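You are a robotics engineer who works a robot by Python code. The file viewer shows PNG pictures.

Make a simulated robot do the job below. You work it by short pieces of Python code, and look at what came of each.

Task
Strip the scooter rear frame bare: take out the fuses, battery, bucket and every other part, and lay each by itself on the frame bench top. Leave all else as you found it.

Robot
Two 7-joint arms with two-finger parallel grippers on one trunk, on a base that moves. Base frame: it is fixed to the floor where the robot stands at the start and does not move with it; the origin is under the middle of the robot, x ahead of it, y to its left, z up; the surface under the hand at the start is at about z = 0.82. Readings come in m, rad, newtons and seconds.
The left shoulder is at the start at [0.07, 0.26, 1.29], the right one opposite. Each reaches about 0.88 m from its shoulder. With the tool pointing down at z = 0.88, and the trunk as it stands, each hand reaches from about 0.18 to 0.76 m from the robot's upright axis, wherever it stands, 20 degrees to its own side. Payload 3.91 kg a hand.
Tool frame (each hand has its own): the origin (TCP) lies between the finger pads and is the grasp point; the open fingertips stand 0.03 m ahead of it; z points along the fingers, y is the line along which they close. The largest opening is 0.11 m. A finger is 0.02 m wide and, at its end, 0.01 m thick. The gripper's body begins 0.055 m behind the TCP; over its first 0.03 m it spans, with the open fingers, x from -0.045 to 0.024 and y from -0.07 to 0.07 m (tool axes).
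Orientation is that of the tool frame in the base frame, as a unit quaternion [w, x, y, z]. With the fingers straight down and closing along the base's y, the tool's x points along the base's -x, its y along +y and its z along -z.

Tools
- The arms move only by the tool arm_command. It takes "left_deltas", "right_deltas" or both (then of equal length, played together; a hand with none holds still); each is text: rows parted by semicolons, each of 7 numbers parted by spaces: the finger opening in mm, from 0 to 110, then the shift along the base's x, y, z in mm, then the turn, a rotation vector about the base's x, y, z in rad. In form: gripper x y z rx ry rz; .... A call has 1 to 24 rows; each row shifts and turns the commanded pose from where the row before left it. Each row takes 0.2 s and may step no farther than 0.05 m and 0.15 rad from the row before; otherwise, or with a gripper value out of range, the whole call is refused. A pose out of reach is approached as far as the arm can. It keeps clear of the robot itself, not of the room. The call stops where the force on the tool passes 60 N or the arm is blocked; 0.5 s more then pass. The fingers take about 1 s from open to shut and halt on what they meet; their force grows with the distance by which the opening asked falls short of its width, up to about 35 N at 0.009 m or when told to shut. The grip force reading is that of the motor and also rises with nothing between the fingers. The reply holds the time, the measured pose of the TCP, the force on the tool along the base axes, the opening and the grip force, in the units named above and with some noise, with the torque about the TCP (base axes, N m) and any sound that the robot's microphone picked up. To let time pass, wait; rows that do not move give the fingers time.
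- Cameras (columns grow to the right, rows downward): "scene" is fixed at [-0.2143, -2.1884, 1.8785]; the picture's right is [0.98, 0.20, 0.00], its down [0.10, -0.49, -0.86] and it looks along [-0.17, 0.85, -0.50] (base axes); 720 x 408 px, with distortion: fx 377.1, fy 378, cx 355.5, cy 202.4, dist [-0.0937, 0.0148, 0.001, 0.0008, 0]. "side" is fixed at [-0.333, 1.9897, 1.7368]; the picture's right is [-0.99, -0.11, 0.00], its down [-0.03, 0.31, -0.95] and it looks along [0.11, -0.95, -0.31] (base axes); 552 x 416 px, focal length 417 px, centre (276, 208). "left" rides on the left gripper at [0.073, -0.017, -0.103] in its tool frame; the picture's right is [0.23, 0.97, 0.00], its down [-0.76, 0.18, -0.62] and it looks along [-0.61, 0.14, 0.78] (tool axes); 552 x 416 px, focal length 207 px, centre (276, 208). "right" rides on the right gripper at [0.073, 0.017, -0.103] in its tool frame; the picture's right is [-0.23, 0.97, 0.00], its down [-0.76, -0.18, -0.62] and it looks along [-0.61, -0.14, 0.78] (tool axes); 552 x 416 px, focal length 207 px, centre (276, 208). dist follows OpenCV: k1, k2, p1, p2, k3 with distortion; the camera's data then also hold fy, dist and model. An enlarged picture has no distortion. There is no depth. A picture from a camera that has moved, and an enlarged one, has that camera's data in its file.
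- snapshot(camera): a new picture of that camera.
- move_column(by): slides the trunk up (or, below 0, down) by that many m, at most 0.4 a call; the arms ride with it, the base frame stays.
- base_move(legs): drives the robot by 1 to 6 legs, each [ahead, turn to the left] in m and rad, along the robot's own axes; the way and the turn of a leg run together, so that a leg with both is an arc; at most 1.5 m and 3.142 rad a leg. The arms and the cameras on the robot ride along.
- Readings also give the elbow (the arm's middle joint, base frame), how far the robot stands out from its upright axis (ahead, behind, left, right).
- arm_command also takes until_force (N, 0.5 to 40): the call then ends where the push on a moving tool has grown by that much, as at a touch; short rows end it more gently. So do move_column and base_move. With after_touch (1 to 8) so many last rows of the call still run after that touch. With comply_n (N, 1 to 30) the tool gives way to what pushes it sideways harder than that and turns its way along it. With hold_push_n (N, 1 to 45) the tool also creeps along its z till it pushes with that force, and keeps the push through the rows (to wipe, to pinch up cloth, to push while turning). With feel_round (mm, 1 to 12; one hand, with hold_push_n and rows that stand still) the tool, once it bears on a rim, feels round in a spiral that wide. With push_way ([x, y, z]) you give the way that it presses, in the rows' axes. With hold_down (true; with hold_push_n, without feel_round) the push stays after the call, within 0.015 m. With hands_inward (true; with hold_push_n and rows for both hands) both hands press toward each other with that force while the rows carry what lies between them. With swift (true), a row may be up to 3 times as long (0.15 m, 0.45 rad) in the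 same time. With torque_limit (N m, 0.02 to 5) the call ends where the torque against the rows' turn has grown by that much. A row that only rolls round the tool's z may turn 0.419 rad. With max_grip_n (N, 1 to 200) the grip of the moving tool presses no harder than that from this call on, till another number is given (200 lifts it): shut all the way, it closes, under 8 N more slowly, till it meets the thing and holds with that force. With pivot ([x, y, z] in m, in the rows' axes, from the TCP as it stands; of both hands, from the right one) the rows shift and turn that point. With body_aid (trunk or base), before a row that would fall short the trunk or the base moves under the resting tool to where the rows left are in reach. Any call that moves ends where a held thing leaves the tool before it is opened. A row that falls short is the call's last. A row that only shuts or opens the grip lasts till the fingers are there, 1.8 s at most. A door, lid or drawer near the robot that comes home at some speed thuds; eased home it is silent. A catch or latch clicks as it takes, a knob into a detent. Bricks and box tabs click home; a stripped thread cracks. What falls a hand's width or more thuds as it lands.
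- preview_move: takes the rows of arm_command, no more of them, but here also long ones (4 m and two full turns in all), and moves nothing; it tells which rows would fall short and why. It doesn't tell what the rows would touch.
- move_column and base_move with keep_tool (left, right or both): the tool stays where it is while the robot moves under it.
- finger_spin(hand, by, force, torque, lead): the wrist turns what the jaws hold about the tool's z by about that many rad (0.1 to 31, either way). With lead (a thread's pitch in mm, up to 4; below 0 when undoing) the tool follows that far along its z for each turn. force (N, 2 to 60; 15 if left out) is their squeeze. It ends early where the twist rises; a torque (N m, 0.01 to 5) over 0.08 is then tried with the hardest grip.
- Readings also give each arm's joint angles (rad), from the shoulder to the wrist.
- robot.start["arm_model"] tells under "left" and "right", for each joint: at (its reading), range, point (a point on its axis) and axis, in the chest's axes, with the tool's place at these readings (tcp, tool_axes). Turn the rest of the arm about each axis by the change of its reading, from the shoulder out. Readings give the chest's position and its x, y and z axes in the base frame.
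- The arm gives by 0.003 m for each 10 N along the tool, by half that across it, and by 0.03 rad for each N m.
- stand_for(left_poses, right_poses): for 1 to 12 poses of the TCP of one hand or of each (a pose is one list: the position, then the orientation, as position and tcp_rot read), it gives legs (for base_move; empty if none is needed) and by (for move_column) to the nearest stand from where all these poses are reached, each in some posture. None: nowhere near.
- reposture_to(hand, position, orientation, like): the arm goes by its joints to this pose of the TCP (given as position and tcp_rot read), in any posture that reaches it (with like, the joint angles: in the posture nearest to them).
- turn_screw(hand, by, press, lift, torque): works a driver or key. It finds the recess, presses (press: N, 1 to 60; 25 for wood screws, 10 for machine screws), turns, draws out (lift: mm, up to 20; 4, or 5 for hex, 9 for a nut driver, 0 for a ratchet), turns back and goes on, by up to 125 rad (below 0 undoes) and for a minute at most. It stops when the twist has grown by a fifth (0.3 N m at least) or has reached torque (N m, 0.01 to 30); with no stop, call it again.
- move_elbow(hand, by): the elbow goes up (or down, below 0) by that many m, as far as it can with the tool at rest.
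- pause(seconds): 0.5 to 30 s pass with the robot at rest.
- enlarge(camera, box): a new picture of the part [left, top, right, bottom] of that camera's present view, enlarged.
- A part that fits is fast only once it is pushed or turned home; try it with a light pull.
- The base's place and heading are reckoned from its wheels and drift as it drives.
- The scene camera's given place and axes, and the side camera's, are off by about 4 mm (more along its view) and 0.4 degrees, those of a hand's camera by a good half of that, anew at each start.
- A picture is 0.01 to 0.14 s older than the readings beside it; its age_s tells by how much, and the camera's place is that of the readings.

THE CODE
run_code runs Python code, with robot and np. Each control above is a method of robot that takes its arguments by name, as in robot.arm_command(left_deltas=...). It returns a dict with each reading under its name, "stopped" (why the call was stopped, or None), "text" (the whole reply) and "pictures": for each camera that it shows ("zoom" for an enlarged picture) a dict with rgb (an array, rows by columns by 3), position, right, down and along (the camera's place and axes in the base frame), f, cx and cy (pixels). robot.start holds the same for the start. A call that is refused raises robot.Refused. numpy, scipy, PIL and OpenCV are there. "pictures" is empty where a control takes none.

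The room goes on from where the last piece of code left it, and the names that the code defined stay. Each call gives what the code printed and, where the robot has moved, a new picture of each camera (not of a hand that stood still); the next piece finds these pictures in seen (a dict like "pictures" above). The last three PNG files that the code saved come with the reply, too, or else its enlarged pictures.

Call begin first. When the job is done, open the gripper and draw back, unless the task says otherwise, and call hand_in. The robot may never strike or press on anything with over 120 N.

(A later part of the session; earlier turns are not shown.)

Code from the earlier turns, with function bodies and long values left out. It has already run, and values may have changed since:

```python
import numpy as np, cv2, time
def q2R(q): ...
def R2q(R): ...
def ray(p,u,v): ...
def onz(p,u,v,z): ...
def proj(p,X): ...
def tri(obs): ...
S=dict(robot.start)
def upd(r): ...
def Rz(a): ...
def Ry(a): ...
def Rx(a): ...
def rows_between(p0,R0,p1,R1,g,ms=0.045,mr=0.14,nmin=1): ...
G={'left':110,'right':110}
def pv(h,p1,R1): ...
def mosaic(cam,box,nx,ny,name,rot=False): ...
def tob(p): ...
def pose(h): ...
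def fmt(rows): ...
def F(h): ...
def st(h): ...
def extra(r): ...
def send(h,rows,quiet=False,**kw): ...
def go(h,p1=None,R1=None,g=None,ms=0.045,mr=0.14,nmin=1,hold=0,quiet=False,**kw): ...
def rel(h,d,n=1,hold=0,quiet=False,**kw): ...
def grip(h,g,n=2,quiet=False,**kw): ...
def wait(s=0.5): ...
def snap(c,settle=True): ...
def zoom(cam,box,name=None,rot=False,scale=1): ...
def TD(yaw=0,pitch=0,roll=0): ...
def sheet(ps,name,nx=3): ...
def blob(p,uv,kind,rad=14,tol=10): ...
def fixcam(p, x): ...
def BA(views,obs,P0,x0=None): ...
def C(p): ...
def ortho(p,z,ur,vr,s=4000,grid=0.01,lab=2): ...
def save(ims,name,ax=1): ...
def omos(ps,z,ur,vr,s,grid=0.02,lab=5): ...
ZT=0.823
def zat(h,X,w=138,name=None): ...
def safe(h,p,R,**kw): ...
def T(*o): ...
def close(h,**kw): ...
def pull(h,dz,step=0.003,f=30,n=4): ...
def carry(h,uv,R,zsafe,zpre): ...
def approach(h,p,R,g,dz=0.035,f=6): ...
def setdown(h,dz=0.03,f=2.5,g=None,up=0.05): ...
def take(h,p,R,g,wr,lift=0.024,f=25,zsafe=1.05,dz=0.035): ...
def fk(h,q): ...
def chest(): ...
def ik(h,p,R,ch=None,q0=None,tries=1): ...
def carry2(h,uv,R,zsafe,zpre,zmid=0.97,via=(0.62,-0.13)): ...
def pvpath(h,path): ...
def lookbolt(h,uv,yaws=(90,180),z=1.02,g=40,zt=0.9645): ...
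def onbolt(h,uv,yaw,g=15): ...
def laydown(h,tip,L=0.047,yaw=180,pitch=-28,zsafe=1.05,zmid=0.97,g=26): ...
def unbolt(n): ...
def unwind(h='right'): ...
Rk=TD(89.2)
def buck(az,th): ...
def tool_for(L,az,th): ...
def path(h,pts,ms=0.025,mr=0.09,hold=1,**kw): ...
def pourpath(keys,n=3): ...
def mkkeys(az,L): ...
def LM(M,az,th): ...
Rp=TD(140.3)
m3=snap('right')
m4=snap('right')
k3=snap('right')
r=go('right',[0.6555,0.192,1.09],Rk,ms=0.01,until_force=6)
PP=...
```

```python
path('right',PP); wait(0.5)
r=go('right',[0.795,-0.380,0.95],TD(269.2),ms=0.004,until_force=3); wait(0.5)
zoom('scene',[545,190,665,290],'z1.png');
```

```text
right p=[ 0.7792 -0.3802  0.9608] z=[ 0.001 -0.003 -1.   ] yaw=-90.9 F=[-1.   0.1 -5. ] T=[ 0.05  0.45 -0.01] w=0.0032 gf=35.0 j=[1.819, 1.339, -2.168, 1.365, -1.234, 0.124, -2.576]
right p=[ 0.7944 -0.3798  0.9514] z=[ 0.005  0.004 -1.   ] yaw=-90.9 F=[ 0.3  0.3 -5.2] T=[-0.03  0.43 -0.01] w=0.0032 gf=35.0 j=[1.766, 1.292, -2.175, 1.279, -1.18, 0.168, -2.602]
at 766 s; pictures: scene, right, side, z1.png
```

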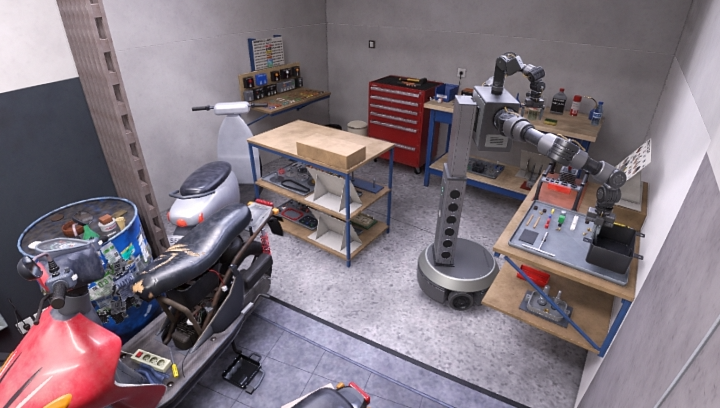

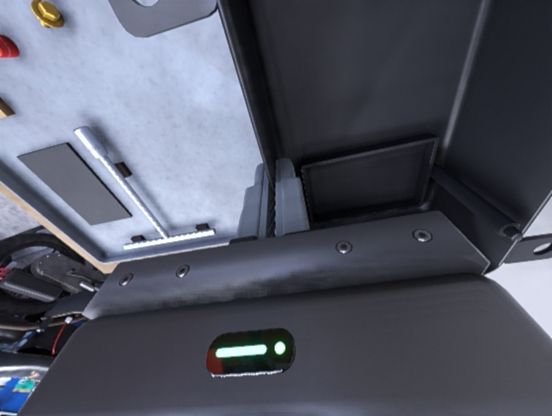

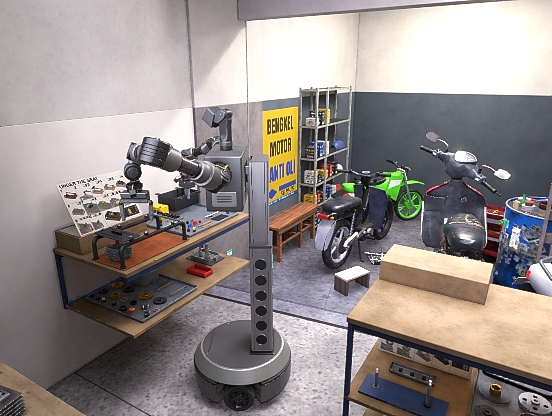

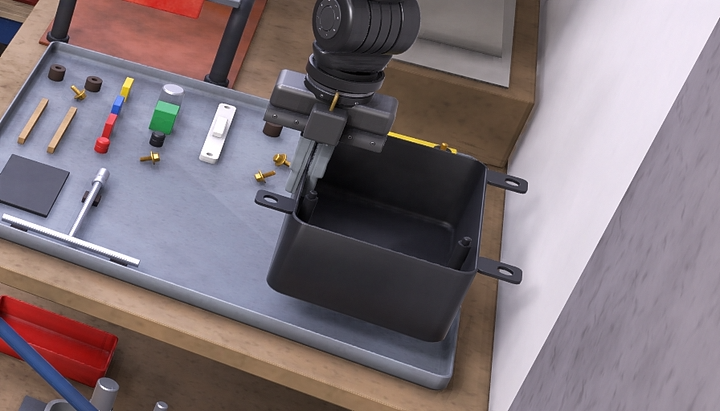

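```python
r=send('right',[[0,0,0,-2,0,0,0]]*22,until_force=3.5); wait(0.5); print(st('right'))
assert pose('right')[0][2]<0.922
rel('right',[0,0,-0.0015],hold=2)
grip('right',16,3); wait(0.5)
rel('right',[0,0,0.06],n=6,until_force=4)
safe('right',[0.76,-0.36,1.02],TD(180),g=100,quiet=True); wait(1); t1=snap('right')
safe('right',[0.80,-0.27,1.04],TD(90),quiet=True); wait(1); t2=snap('right')
safe('right',[0.68,-0.28,1.02],TD(90),quiet=True); wait(1); t3=snap('right')
save(omos([t3,t1,t2],0.823,(0.42,1.04),(-0.58,-0.02),1600),'o1.png')
zoom('scene',[500,180,660,300],'z1.png');
```

```text
>> stopped in row 19 (right hand): the force on the tool changed by as much as was asked; the commanded pose now lies on the row's line, as far along as the tool got
STOPPED stopped in row 19 (right hand): the force on the tool changed by as much as was asked; the commanded pose now lies on the row's line, as far along as the tool got
right p=[ 0.7935 -0.3803  0.916 ] z=[ 0.002  0.003 -1.   ] yaw=-90.9 F=[-0.1 -0.3 -4.9] T=[-0.06  0.43 -0.04] w=0.0032 gf=35.0 j=[1.66, 1.267, -2.176, 1.253, -1.075, 0.182, -2.583]
right p=[ 0.7934 -0.3802  0.916 ] z=[ 0.002  0.003 -1.   ] yaw=-90.9 F=[ 0.6  0.7 -5. ] T=[-0.07  0.42 -0.02] w=0.0032 gf=35.4 j=[1.66, 1.267, -2.176, 1.253, -1.073, 0.18, -2.583]
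right p=[ 0.7941 -0.3804  0.9159] z=[ 0.002  0.003 -1.   ] yaw=-91.0 F=[-0.9 -0.1 -2.3] T=[-0.04  0.43 -0.04] w=0.0032 gf=35.1 j=[1.658, 1.264, -2.178, 1.246, -1.072, 0.185, -2.585]
right p=[ 0.7936 -0.3808  0.9156] z=[-0.001  0.01  -1.   ] yaw=-91.0 F=[ 0.8 -0.1  0.1] T=[-0.02  0.01 -0.02] w=0.0158 gf=0.2 j=[1.653, 1.262, -2.178, 1.234, -1.07, 0.199, -2.592]
right p=[ 0.7932 -0.3802  0.9737] z=[-0.001  0.01  -1.   ] yaw=-91.0 F=[0.1 0.2 0.2] T=[ 0.01 -0.02 -0.01] w=0.0158 gf=0.2 j=[1.81, 1.304, -2.135, 1.279, -1.264, 0.162, -2.625]
at 788 s; pictures: scene, right, side, o1.png, z1.png
```

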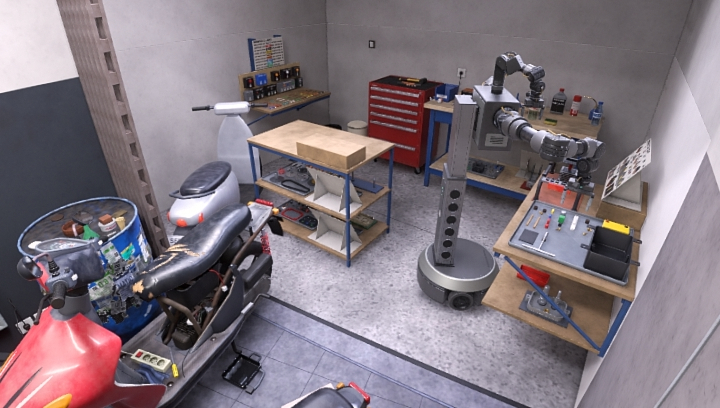

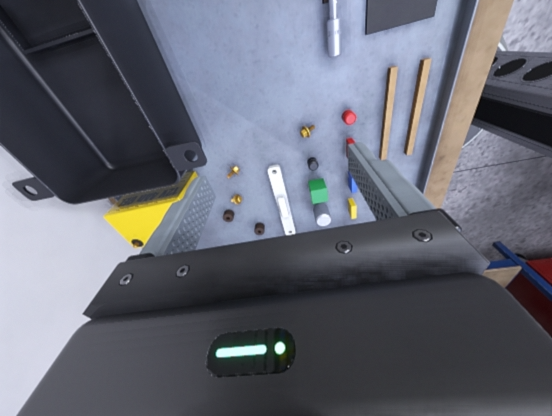

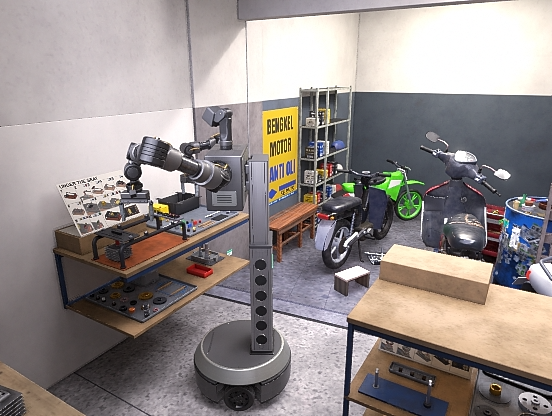

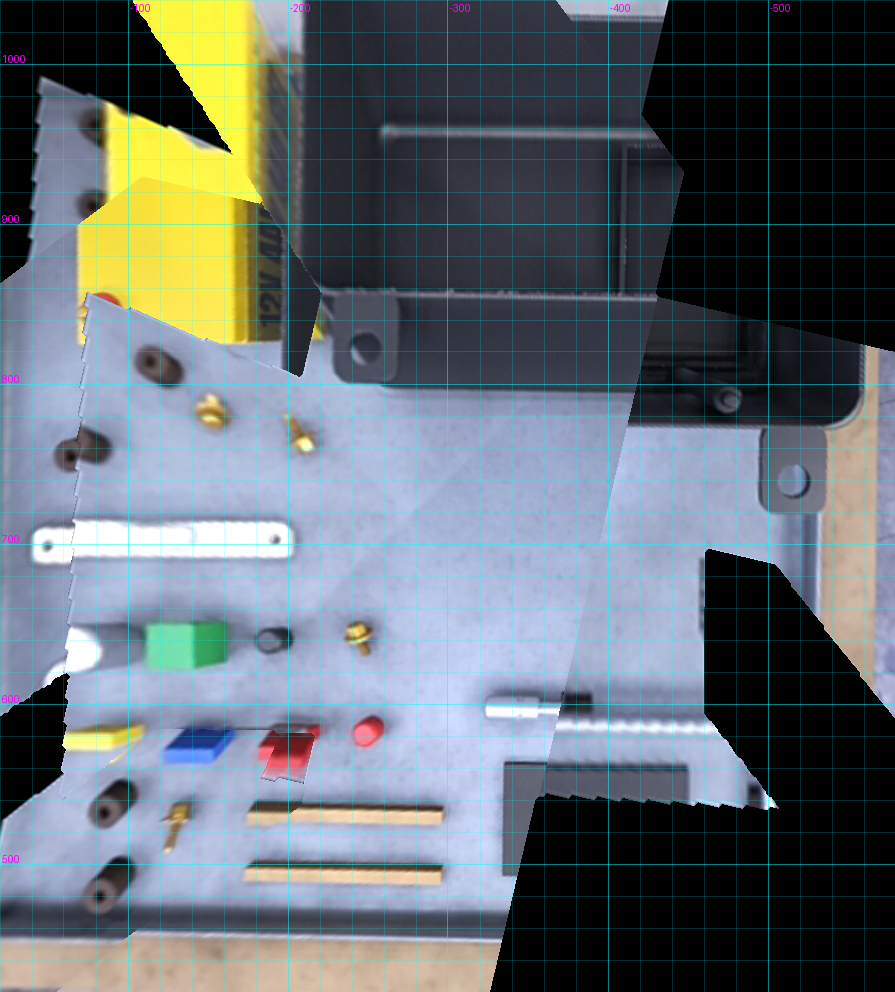

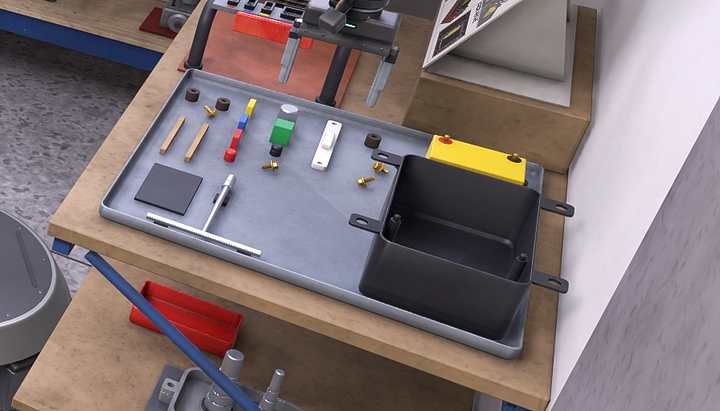

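```python
cp,cR=chest()
pts={'clipN':([0.478,0.39,0.995],TD(180)),'clipF':([0.685,0.386,0.995],TD(180)),'clipFup':([0.685,0.386,1.05],TD(180)),'cover':([0.58,0.388,1.0],TD(180)),'plug':([0.58,0.388,0.945],TD(180)),'tcov':([0.72,-0.355,0.86],TD(90)),'tcov2':([0.72,-0.355,0.86],TD(270)),'t1':([0.635,-0.39,0.86],TD(180)),'t2':([0.86,-0.07,0.86],TD(90)),'t3':([0.517,-0.23,0.86],TD(180)),'via':([0.66,-0.15,1.02],TD(180))}
for hd in (42,46,50):
    print(hd,{n:float(round(ik('right',*v,ch=(cp,Rz(hd)))[0],3)) for n,v in pts.items()})
```

```text
42 {'clipN': 0.0, 'clipF': 0.01, 'clipFup': 0.004, 'cover': 0.0, 'plug': 0.0, 'tcov': 0.0, 'tcov2': 0.0, 't1': 0.0, 't2': 0.0, 't3': 0.0, 'via': 0.0}
46 {'clipN': 0.0, 'clipF': 0.0, 'clipFup': 0.0, 'cover': 0.0, 'plug': 0.0, 'tcov': 0.0, 'tcov2': 0.0, 't1': 0.0, 't2': 0.0, 't3': 0.0, 'via': 0.0}
50 {'clipN': 0.0, 'clipF': 0.0, 'clipFup': 0.0, 'cover': 0.0, 'plug': 0.0, 'tcov': 0.0, 'tcov2': 0.0, 't1': 0.0, 't2': 0.0, 't3': 0.0, 'via': 0.0}
at 788 s; pictures: none, as the robot has not moved
```

```python
safe('right',[0.62,-0.05,1.09],TD(150),g=60,quiet=True)
r=upd(robot.base_move(legs=[[0,np.radians(17.5)]])); extra(r); print(r['robot x, y, heading'],r['stands out']); wait(1)
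safe('right',[0.56,0.38,1.07],TD(90)); wait(1); n1=snap('right')
safe('right',[0.54,0.385,1.07],TD(180)); wait(1); n2=snap('right')
safe('right',[0.64,0.385,1.07],TD(180)); wait(1); n3=snap('right')
sheet([n1,n2,n3],'s.png',3)
save([ortho(p,0.963,(0.44,0.72),(0.26,0.47),2500) for p in (n1,n2,n3)],'o1.png')
zoom('side',[95,215,155,260],'z1.png');
```

```text
[0.0896, -0.0413, 0.391] [0.487, 0.284, 0.63, 0.585]
right p=[0.5559 0.379  1.068 ] z=[ 0.002 -0.001 -1.   ] yaw=90.2 F=[0.6 0.5 0.6] T=[ 0.03 -0.02  0.  ] w=0.0605 gf=0.1 j=[1.869, 0.042, -2.025, 1.288, -1.23, 0.405, 2.054]
right p=[0.5417 0.3856 1.0697] z=[ 0.    -0.002 -1.   ] yaw=179.7 F=[-0.2  0.2 -0.5] T=[0.04 0.01 0.01] w=0.0605 gf=0.1 j=[1.983, -0.04, -2.26, 1.353, -0.956, 0.546, 0.663]
right p=[0.6425 0.3853 1.0696] z=[-0.005  0.003 -1.   ] yaw=-179.7 F=[ 0.1  0.7 -0.3] T=[ 0.03 -0.02  0.04] w=0.0605 gf=0.1 j=[1.888, 0.017, -2.271, 1.019, -1.114, 0.63, 0.272]
at 804 s; pictures: scene, right, left, side, s.png, o1.png, z1.png
```

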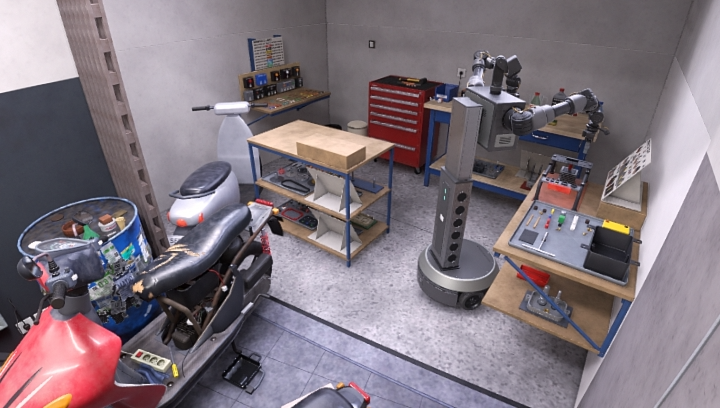

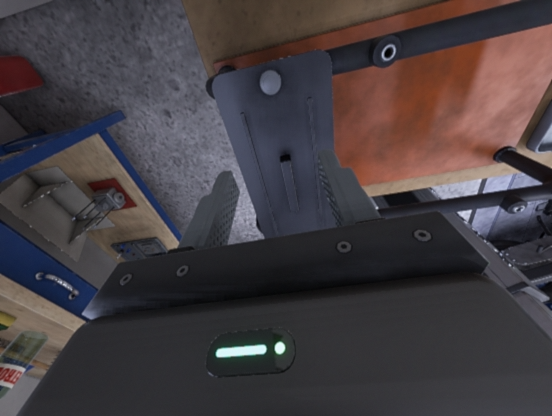

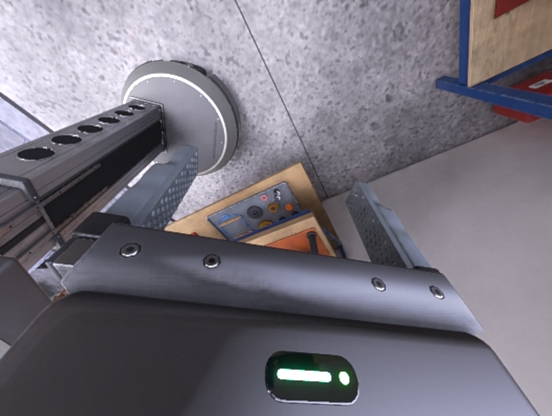

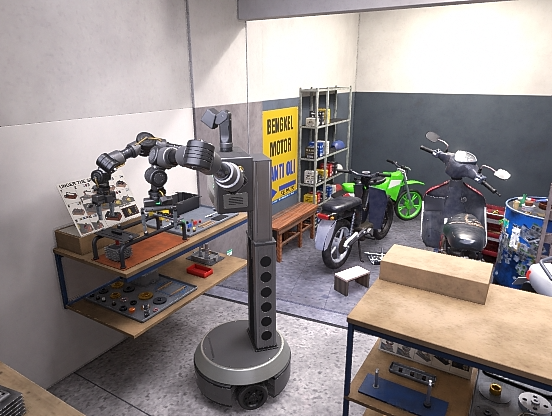

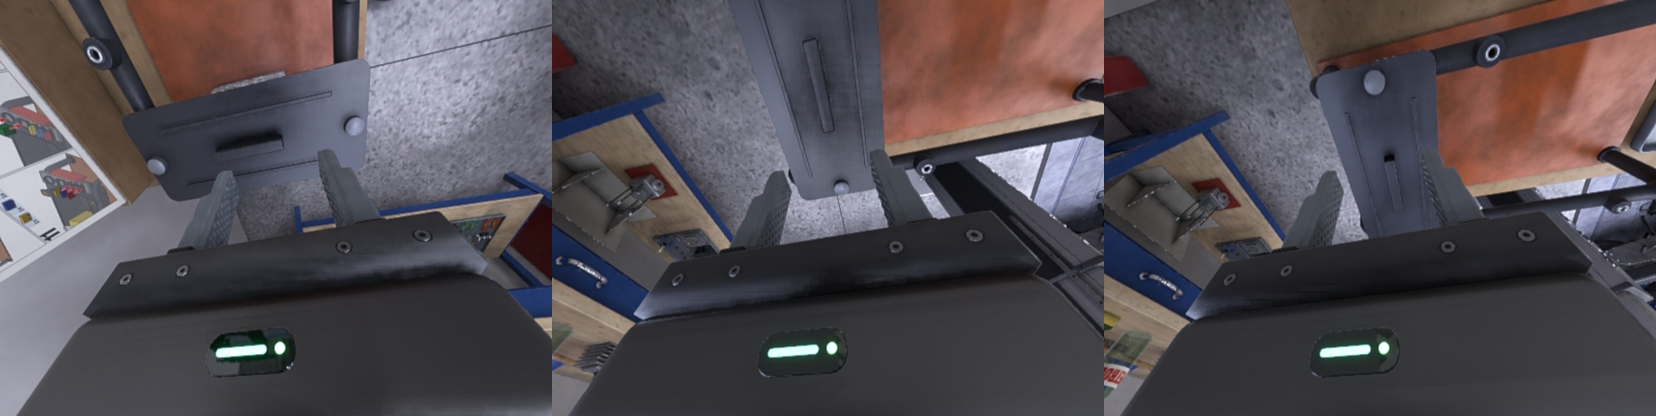

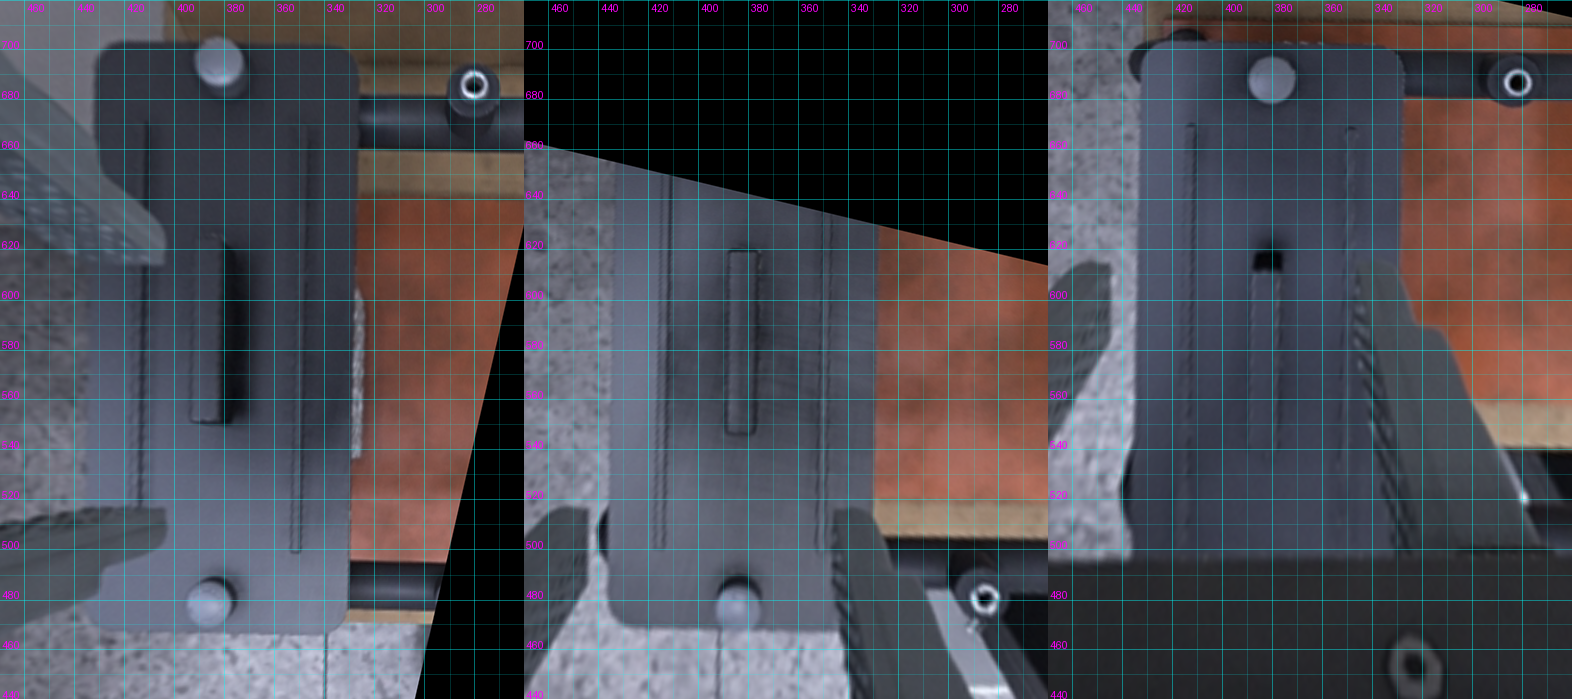

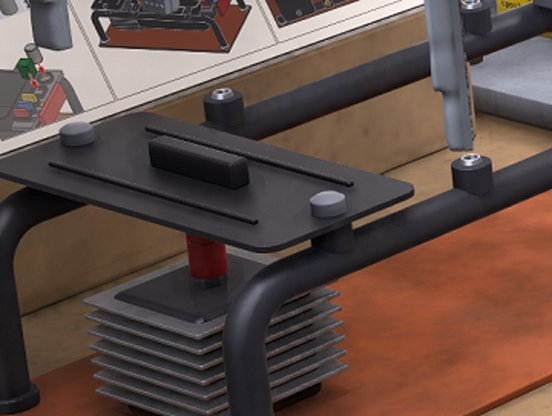

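```python
def onclip(uv):
    R=TD(180)
    safe('right',[uv[0],uv[1],1.045],R,g=28,quiet=True)
    safe('right',[uv[0],uv[1],1.015],R,g=28,quiet=True); wait(1)
    z=zat('right',[uv[0],uv[1],0.965],92)
    return z
z=onclip((0.481,0.384))
save([z['rgb'],ortho(z,0.969,(0.468,0.494),(0.367,0.401),16000,grid=0.002,lab=5)[:416]],'s.png')
```

```text
Traceback (most recent call last):
  File "code78", line 9, in <module>
    save([z['rgb'],ortho(z,0.969,(0.468,0.494),(0.367,0.401),16000,grid=0.002,lab=5)[:416]],'s.png')
    ~~~~^^^^^^^^^^^^^^^^^^^^^^^^^^^^^^^^^^^^^^^^^^^^^^^^^^^^^^^^^^^^^^^^^^^^^^^^^^^^^^^^^^^^^^^^^^^^
  File "code13", line 27, in save
    Image.fromarray(np.concatenate(ims,ax)).save(name)
                    ~~~~~~~~~~~~~~^^^^^^^^
ValueError: all the input array dimensions except for the concatenation axis must match exactly, but along dimension 0, the array at index 0 has size 416 and the array at index 1 has size 415
at 808 s; pictures: scene, right, side, 982_zoom.png
```

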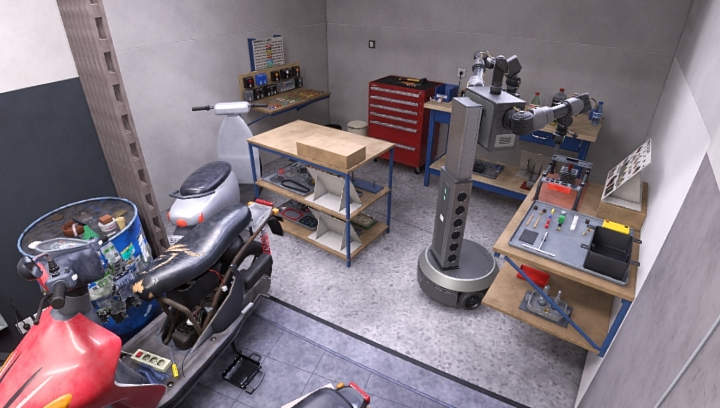

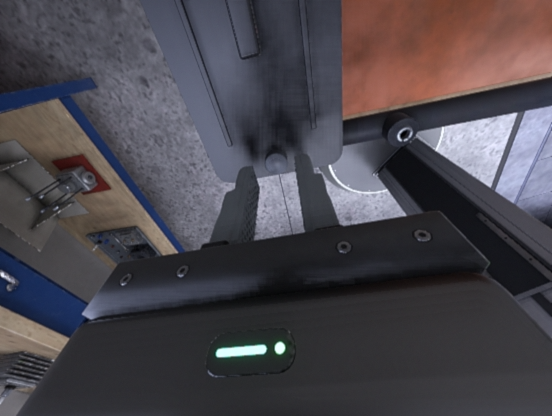

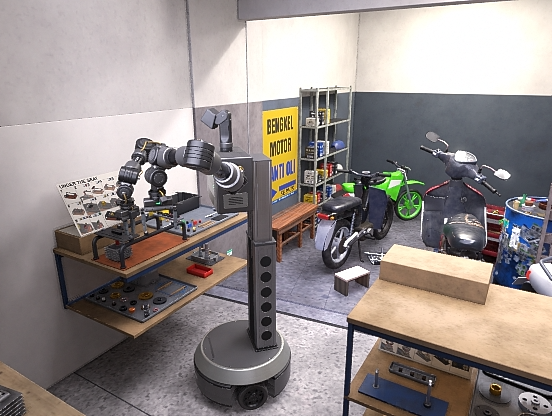

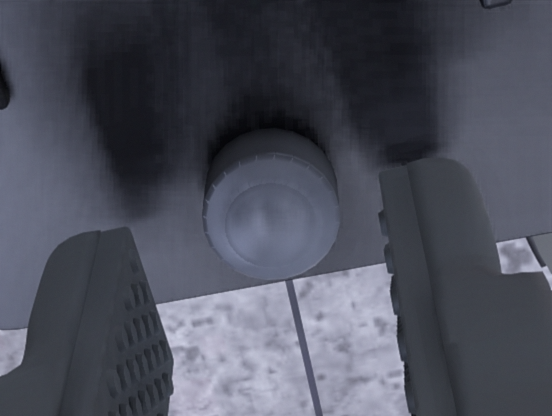

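```python
c=onz(C(z),272,216,0.969); print(c)
def pullclip(c):
    go('right',[c[0],c[1],1.003],TD(180),ms=0.005,hold=1,quiet=True); wait(0.5)
    r=send('right',[[28,0,0,-1,0,0,0]]*18,until_force=2.5,quiet=True); wait(0.5); print(st('right'))
    rel('right',[0,0,0.001],hold=1,quiet=True)
    close('right')
    r=pull('right',0.024,step=0.002,f=25)
    return r
r=pullclip(c)
zat('right',[c[0],c[1],0.98],138,'z1.png'); zoom('side',[100,205,160,250],'z2.png');
```

```text
[0.4818 0.3847 0.969 ]
  >> stopped in row 14 (right hand): the force on the tool changed by as much as was asked; the commanded pose now lies on the row's line, as far along as the tool got
STOPPED stopped in row 14 (right hand): the force on the tool changed by as much as was asked; the commanded pose now lies on the row's line, as far along as the tool got
right p=[0.4805 0.3843 0.994 ] z=[ 0.001  0.006 -1.   ] yaw=-179.9 F=[-0.2 -0.1  0.1] T=[-0.06  0.01  0.02] w=0.0283 gf=0.5 j=[1.763, -0.051, -2.042, 1.395, -1.124, 0.269, 0.7]
right p=[0.4803 0.3839 0.9939] z=[ 0.004  0.001 -1.   ] yaw=-179.9 F=[ 0.3  0.1 -0.5] T=[-0.   -0.01  0.  ] w=0.0166 gf=35.1 j=[1.766, -0.058, -2.044, 1.389, -1.131, 0.274, 0.698]
right p=[0.4808 0.3851 1.0007] z=[ 0.004 -0.001 -1.   ] yaw=-179.9 F=[ 1.3  0.  -1.2] T=[ 0.03 -0.01 -0.01] w=0.0166 gf=35.3 j=[1.778, -0.056, -2.037, 1.391, -1.14, 0.284, 0.698]
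right p=[0.4804 0.3853 1.0108] z=[ 0.004  0.001 -1.   ] yaw=-179.9 F=[ 1.2 -1.1 -0.3] T=[-0.01  0.   -0.01] w=0.0166 gf=35.1 j=[1.794, -0.052, -2.026, 1.398, -1.15, 0.295, 0.7]
right p=[0.4795 0.3848 1.019 ] z=[ 0.004  0.001 -1.   ] yaw=-179.9 F=[-0.5 -1.1  0.1] T=[-0.03  0.01  0.01] w=0.0166 gf=35.2 j=[1.806, -0.052, -2.018, 1.401, -1.159, 0.305, 0.702]
at 818 s; pictures: scene, right, side, z1.png, z2.png
```

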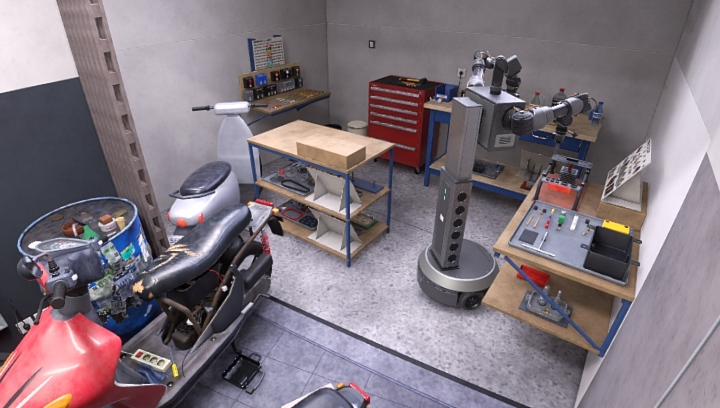

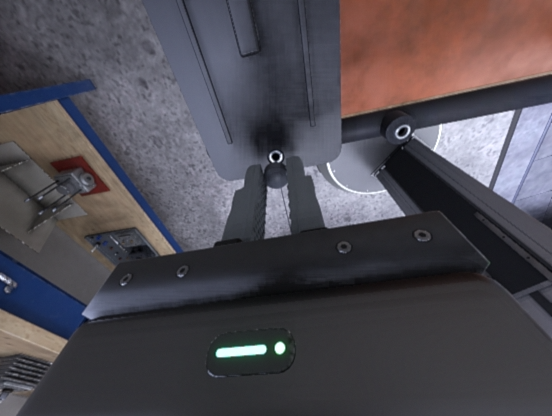

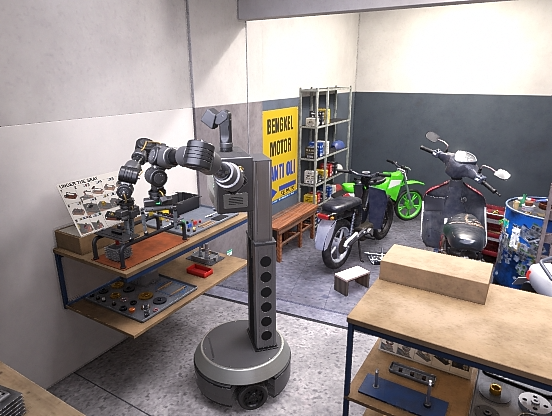

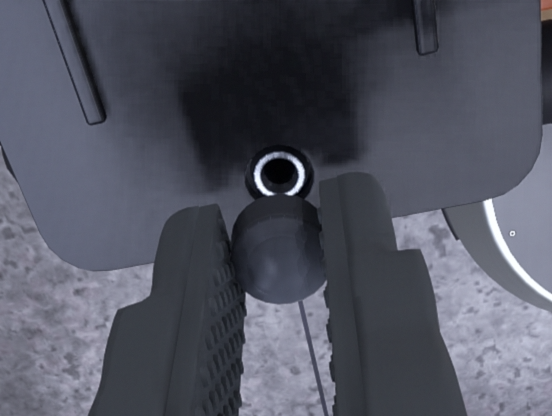

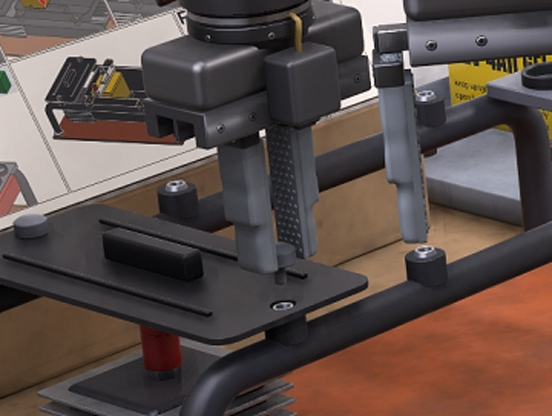

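```python
def lay2(tip,L,yaw,pitch,g):
    R=TD(yaw,pitch); t=np.array([tip[0],tip[1],ZT])-L*R[:,2]
    p,R0=pose('right')
    P=[([p[0],p[1],1.045],R0),([0.62,0.12,1.045],TD(180)),([0.69,-0.12,1.02],TD(135)),([t[0]+0.02,t[1]+0.05,0.96],TD(yaw,pitch/2)),([t[0],t[1],0.93],R),(t+[0,0,0.016],R)]
    tx=pvpath('right',P+[(t,R)])
    if 'every' not in tx: raise Exception(tx)
    path('right',P,ms=0.035,mr=0.12); wait(0.7)
    go('right',t+[0,0,0.014],R,hold=1,quiet=True)
    r=send('right',[[0,0,0,-1.5,0,0,0]]*20,until_force=2)
    if not r['stopped']: raise Exception('no touch')
    grip('right',g,3,quiet=True); wait(1.0)
    rel('right',[0,0,0.05],n=3); wait(1)
    return snap('right')
i1=lay2((0.64,-0.425),0.04,90,22,26)
save(ortho(i1,0.83,(0.56,0.72),(-0.52,-0.30),3000),'o1.png')
```

```text
Traceback (most recent call last):
  File "code80", line 15, in <module>
    i1=lay2((0.64,-0.425),0.04,90,22,26)
  File "code80", line 7, in lay2
    if 'every' not in tx: raise Exception(tx)
                          ^^^^^^^^^^^^^^^^^^^
Exception: right hand would fall short: row 8, 9, 10, 11, 12, 13 (row 8: joint 3, 5 at its end (1 is at the shoulder); short by 0.089 m and 0.262 rad; another posture of the arm reaches the last pose; with body_aid the robot looks for a place from which the rows are in reach)
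at 818 s; pictures: scene, side
```

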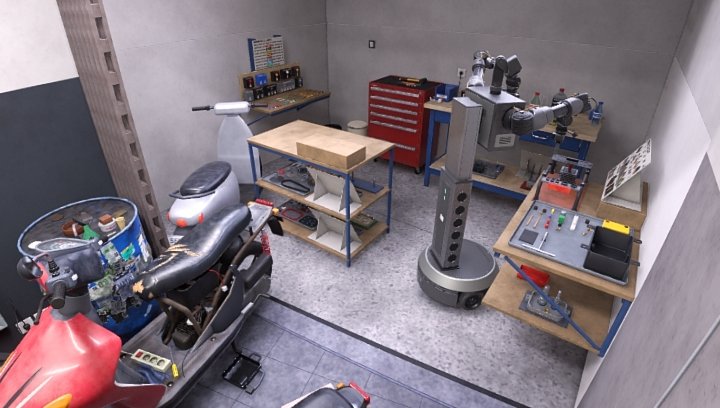

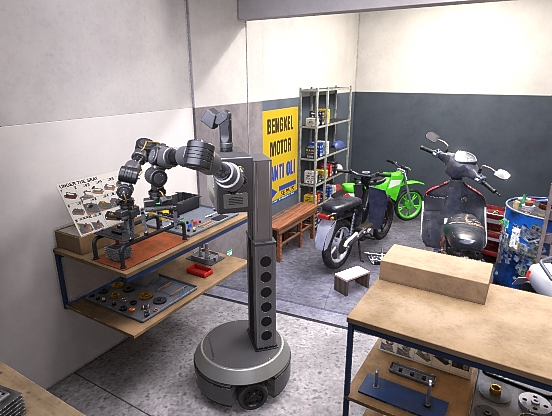

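```python
p,R0=pose('right')
for yaw,pitch in ((90,22),(90,-22),(180,22),(180,-22),(90,0)):
    R=TD(yaw,pitch); t=np.array([0.64,-0.425,ZT])-0.04*R[:,2]
    P=[([p[0],p[1],1.04],R0),([0.64,0.12,1.03],TD(180)),([0.73,-0.08,1.0],TD(135)),([0.72,-0.18,0.93],TD(yaw)),([0.67,-0.32,0.91],TD(yaw)),([t[0],t[1],0.90],R),(t,R)]
    print(yaw,pitch,pvpath('right',P))
```

```text
90 22 every row is in reach
90 -22 every row is in reach
180 22 every row is in reach
180 -22 every row is in reach
90 0 every row is in reach
at 818 s; pictures: scene, side
```

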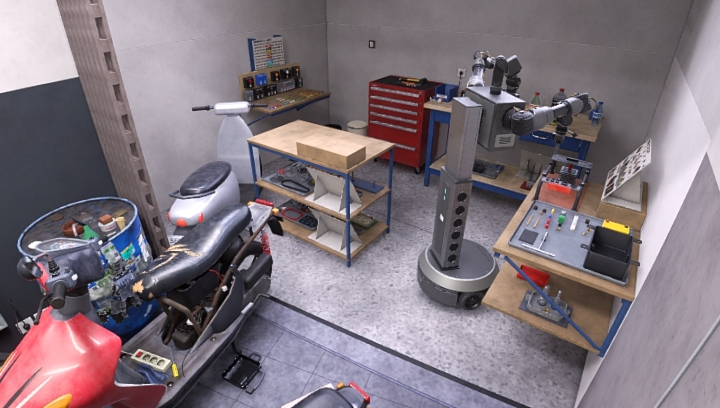

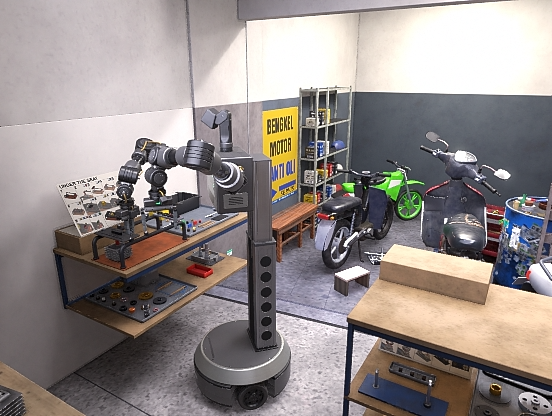

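```python
def route(yaw): return [([0.64,0.12,1.035],TD(180)),([0.73,-0.08,1.005],TD(135)),([0.72,-0.18,0.93],TD(yaw)),([0.67,-0.32,0.91],TD(yaw))]
def lay2(tip,L,yaw,pitch,g):
    R=TD(yaw,pitch); t=np.array([tip[0],tip[1],ZT])-L*R[:,2]
    p,R0=pose('right')
    P=[([p[0],p[1],1.045],R0)]+route(yaw)+[([t[0],t[1],0.90],R)]
    tx=pvpath('right',P+[(t,R)])
    if 'every' not in tx: raise Exception(tx)
    path('right',P,ms=0.03,mr=0.1); wait(0.7)
    go('right',t+[0,0,0.014],R,hold=1,quiet=True,ms=0.01)
    r=send('right',[[0,0,0,-1.5,0,0,0]]*20,until_force=2)
    if not r['stopped']: raise Exception('no touch')
    grip('right',g,3,quiet=True); wait(1.0)
    rel('right',[0,0,0.045],n=3); wait(1)
    return snap('right')
i1=lay2((0.64,-0.425),0.04,90,22,26)
save(ortho(i1,0.83,(0.56,0.72),(-0.52,-0.30),3000),'o1.png')
```

```text
right p=[ 0.6403 -0.44    0.8987] z=[-0.001  0.376 -0.927] yaw=90.3 F=[-0.1 -0.4  0.6] T=[ 0.02 -0.01  0.  ] w=0.0166 gf=34.5 j=[1.66, 2.204, -2.098, 1.447, -1.087, 0.387, 0.068]
  >> stopped in row 9 (right hand): the force on the tool changed by as much as was asked; the commanded pose now lies on the row's line, as far along as the tool got
STOPPED stopped in row 9 (right hand): the force on the tool changed by as much as was asked; the commanded pose now lies on the row's line, as far along as the tool got
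right p=[ 0.6414 -0.4393  0.8634] z=[-0.001  0.377 -0.926] yaw=90.0 F=[-0.9  0.6  0. ] T=[0.   0.   0.02] w=0.0166 gf=35.1 j=[1.745, 2.183, -2.234, 1.386, -1.023, 0.38, 0.052]
right p=[ 0.6404 -0.44    0.9101] z=[ 0.     0.376 -0.926] yaw=89.8 F=[ 0.8  0.2 -0.7] T=[-0.03  0.01 -0.06] w=0.0256 gf=0.0 j=[1.62, 2.211, -2.058, 1.473, -1.087, 0.396, 0.094]
at 836 s; pictures: scene, right, side, o1.png
```

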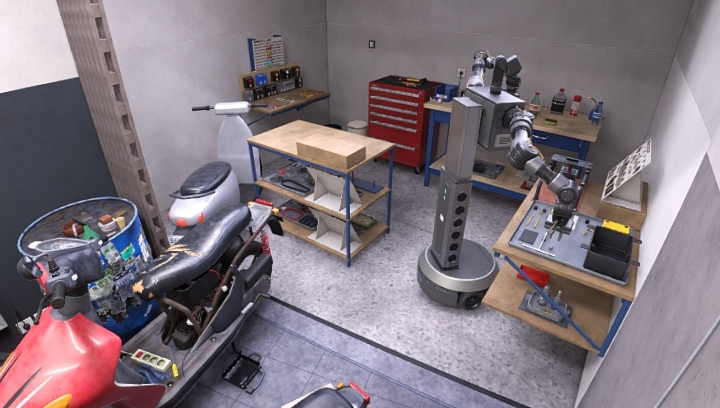

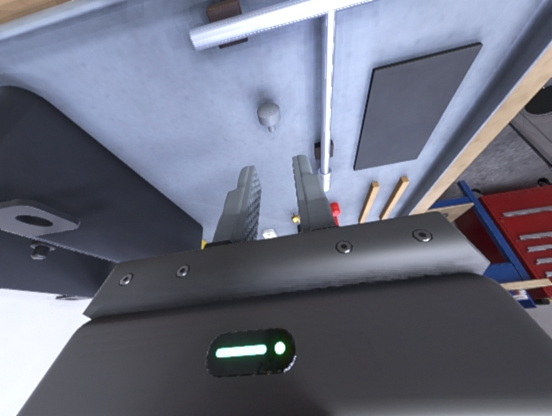

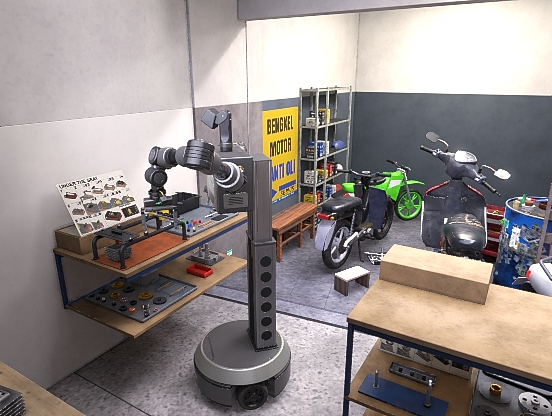

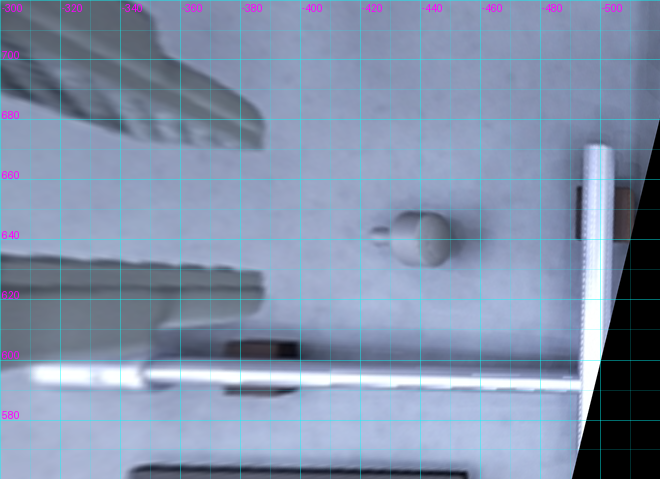

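```python
def back(yaw,end):
    P=route(yaw)[::-1]+[(end,TD(180))]
    tx=pvpath('right',P)
    if 'every' not in tx: raise Exception(tx)
    path('right',P,ms=0.035,mr=0.12)
G['right']=28
back(90,[0.66,0.36,1.045])
z=onclip((0.6895,0.381))
save(ortho(z,0.969,(0.675,0.705),(0.366,0.396),14000,grid=0.002,lab=5),'o1.png')
```

```text
right p=[0.6602 0.3577 1.0439] z=[ 0.  0. -1.] yaw=179.9 F=[-0.1 -0.8  0.3] T=[ 0.04 -0.02  0.02] w=0.0287 gf=0.0 j=[1.799, 0.124, -2.103, 1.042, -1.241, 0.443, 0.175]
at 846 s; pictures: scene, right, side, o1.png
```

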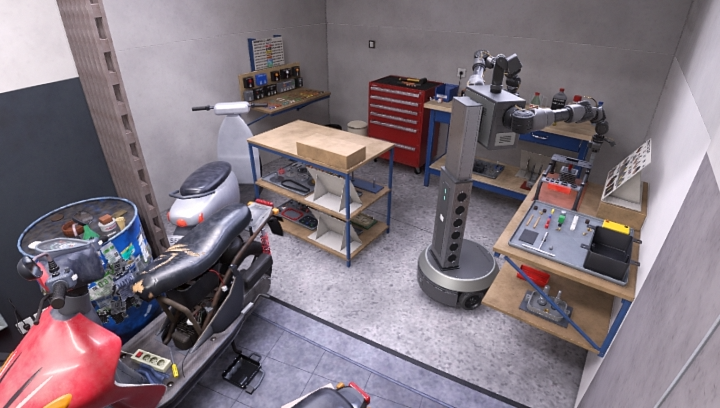

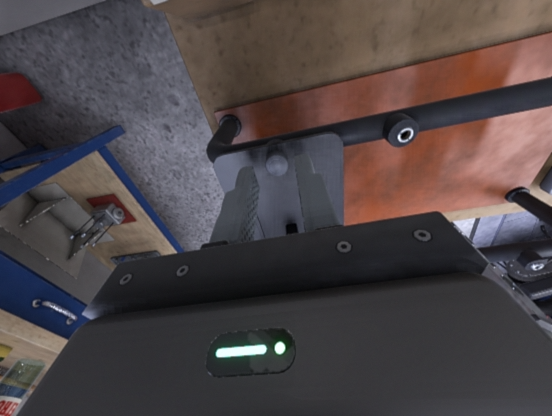

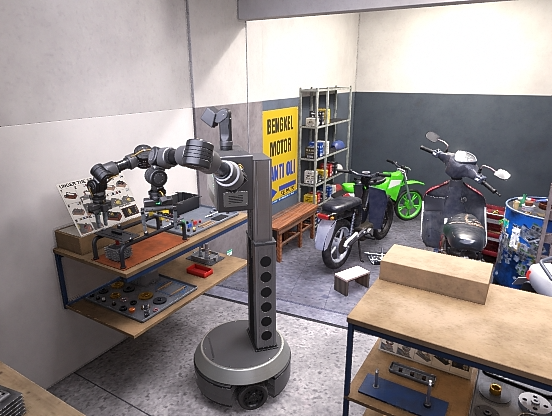

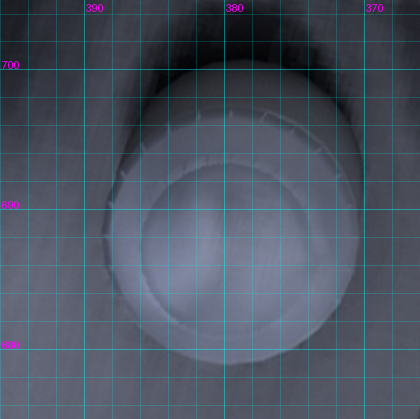

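```python
r=pullclip((0.688,0.3797)); assert not r['stopped'] and 0.015<S['right_width']<0.019
i0=zat('right',[0.688,0.38,0.98],138)
i1=lay2((0.638,-0.335),0.04,90,22,26)
save([i0['rgb'],i1['rgb']],'s.png')
save(ortho(i1,0.83,(0.56,0.82),(-0.52,-0.20),3000),'o1.png')
```

```text
>> stopped in row 12 (right hand): the force on the tool changed by as much as was asked; the commanded pose now lies on the row's line, as far along as the tool got
STOPPED stopped in row 12 (right hand): the force on the tool changed by as much as was asked; the commanded pose now lies on the row's line, as far along as the tool got
right p=[0.688  0.3803 0.9938] z=[ 0.  0. -1.] yaw=179.9 F=[-0.5  0.4 -0.5] T=[-0.01  0.02 -0.02] w=0.0287 gf=0.1 j=[1.665, -0.002, -2.258, 0.71, -1.154, 0.569, 0.045]
right p=[0.6874 0.3806 0.9939] z=[ 0.  0. -1.] yaw=179.9 F=[ 0.1 -0.2 -0.5] T=[-0.03 -0.   -0.02] w=0.0168 gf=35.3 j=[1.665, -0.005, -2.26, 0.707, -1.155, 0.572, 0.044]
right p=[0.687  0.3798 1.0039] z=[ 0.  0. -1.] yaw=179.9 F=[-0.3  0.4  0.1] T=[-0.    0.01 -0.01] w=0.0168 gf=35.2 j=[1.682, 0.0, -2.255, 0.717, -1.168, 0.576, 0.042]
right p=[0.687  0.3799 1.0108] z=[ 0.  0. -1.] yaw=179.9 F=[-0.5 -0.8 -0.3] T=[-0.01 -0.    0.  ] w=0.0168 gf=34.9 j=[1.696, 0.003, -2.248, 0.73, -1.178, 0.578, 0.042]
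right p=[0.6879 0.3799 1.0176] z=[ 0.  0. -1.] yaw=179.9 F=[0.1 0.  0.6] T=[-0.   -0.01 -0.02] w=0.0168 gf=34.7 j=[1.71, 0.007, -2.243, 0.738, -1.189, 0.579, 0.04]
right p=[ 0.6377 -0.3512  0.9012] z=[ 0.004  0.375 -0.927] yaw=90.4 F=[-1.  -0.1 -0.7] T=[-0.01  0.   -0.03] w=0.0168 gf=35.1 j=[1.66, 2.199, -2.114, 1.775, -0.977, 0.211, 0.363]
  >> stopped in row 8 (right hand): the force on the tool changed by as much as was asked; the commanded pose now lies on the row's line, as far along as the tool got
STOPPED stopped in row 8 (right hand): the force on the tool changed by as much as was asked; the commanded pose now lies on the row's line, as far along as the tool got
right p=[ 0.6386 -0.35    0.8644] z=[ 0.     0.376 -0.927] yaw=89.9 F=[ 1.2 -0.   0.2] T=[ 0.05 -0.02  0.  ] w=0.0168 gf=34.6 j=[1.733, 2.169, -2.265, 1.703, -0.899, 0.206, 0.337]
right p=[ 0.6366 -0.349   0.9124] z=[-0.002  0.38  -0.925] yaw=89.9 F=[ 0.2 -0.5  0.3] T=[-0.02  0.    0.03] w=0.0255 gf=0.2 j=[1.62, 2.201, -2.077, 1.796, -0.972, 0.232, 0.396]
at 872 s; pictures: scene, right, side, s.png, o1.png
```

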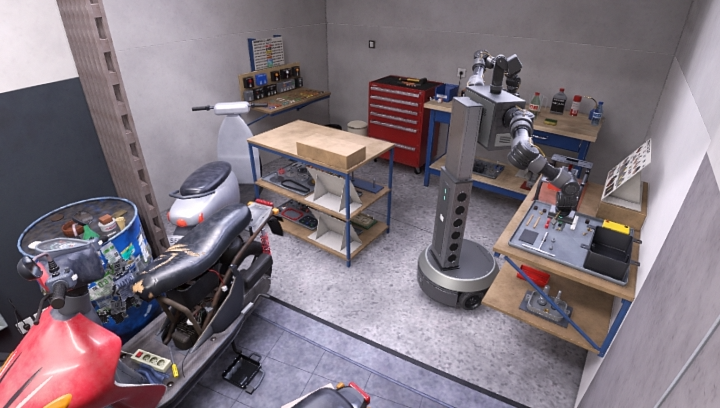

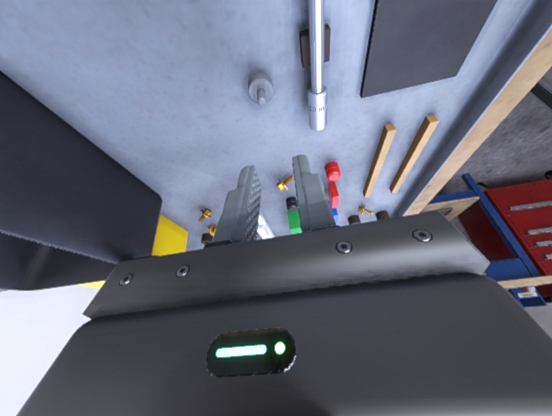

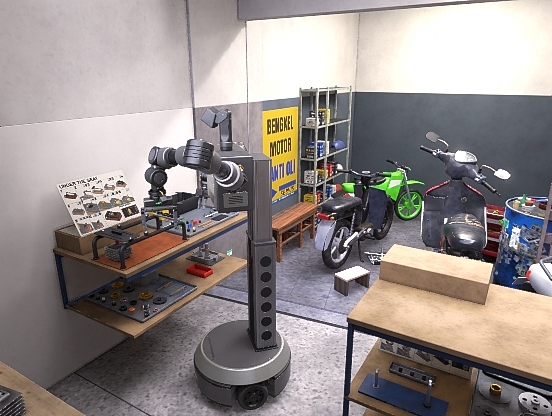

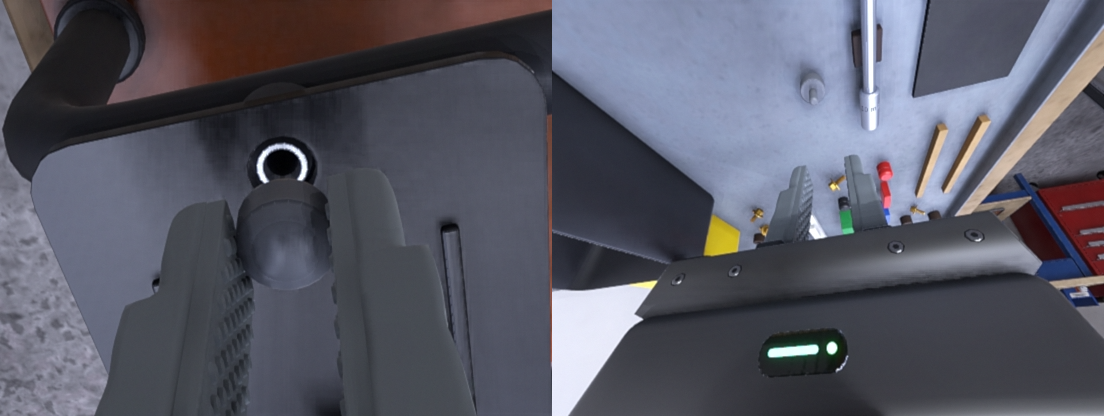

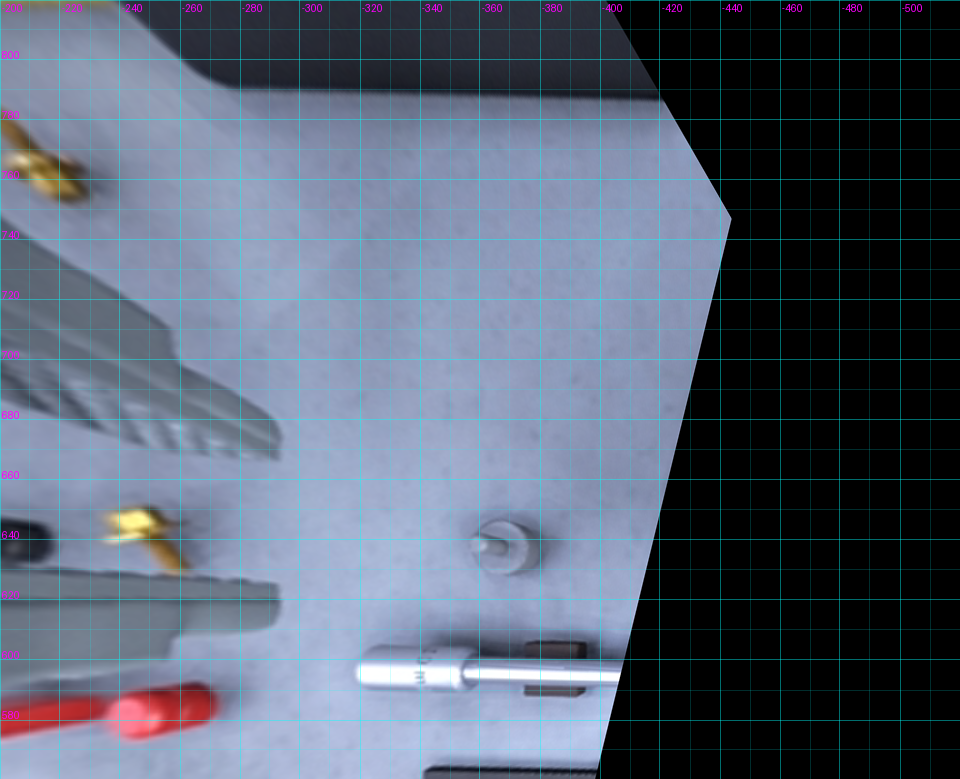

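```python
G['right']=86
back(90,[0.60,0.36,1.05])
Rc=TD(88.9)
safe('right',[0.585,0.382,1.025],Rc,g=86); wait(1)
z=zat('right',[0.585,0.382,0.975],230,'z1.png')
save(ortho(z,0.977,(0.53,0.64),(0.35,0.42),7000,grid=0.002,lab=5),'o1.png')
RC=[([0.585,0.382,1.045],Rc),([0.64,0.12,1.04],Rc),([0.73,-0.10,1.02],TD(120)),([0.73,-0.19,0.97],TD(160)),([0.69,-0.25,0.965],TD(178.7)),([0.683,-0.30,0.93],TD(178.7)),([0.683,-0.36,0.90],TD(178.7)),([0.719,-0.36,0.885],TD(178.7)),([0.719,-0.36,0.858],TD(178.7))]
print(pvpath('right',RC))
```

```text
right p=[0.5991 0.3587 1.0503] z=[-0.     0.002 -1.   ] yaw=179.8 F=[-0.3 -0.7  0.6] T=[ 0.02  0.02 -0.01] w=0.0857 gf=0.1 j=[1.82, 0.126, -2.03, 1.271, -1.232, 0.36, 0.393]
right p=[0.5849 0.3841 1.0243] z=[ 0.    -0.007 -1.   ] yaw=88.8 F=[ 0.2 -0.5 -0.1] T=[ 0.01  0.02 -0.02] w=0.0857 gf=0.0 j=[1.756, 0.042, -2.023, 1.14, -1.244, 0.353, 1.944]
every row is in reach
at 883 s; pictures: scene, right, side, z1.png, o1.png
```

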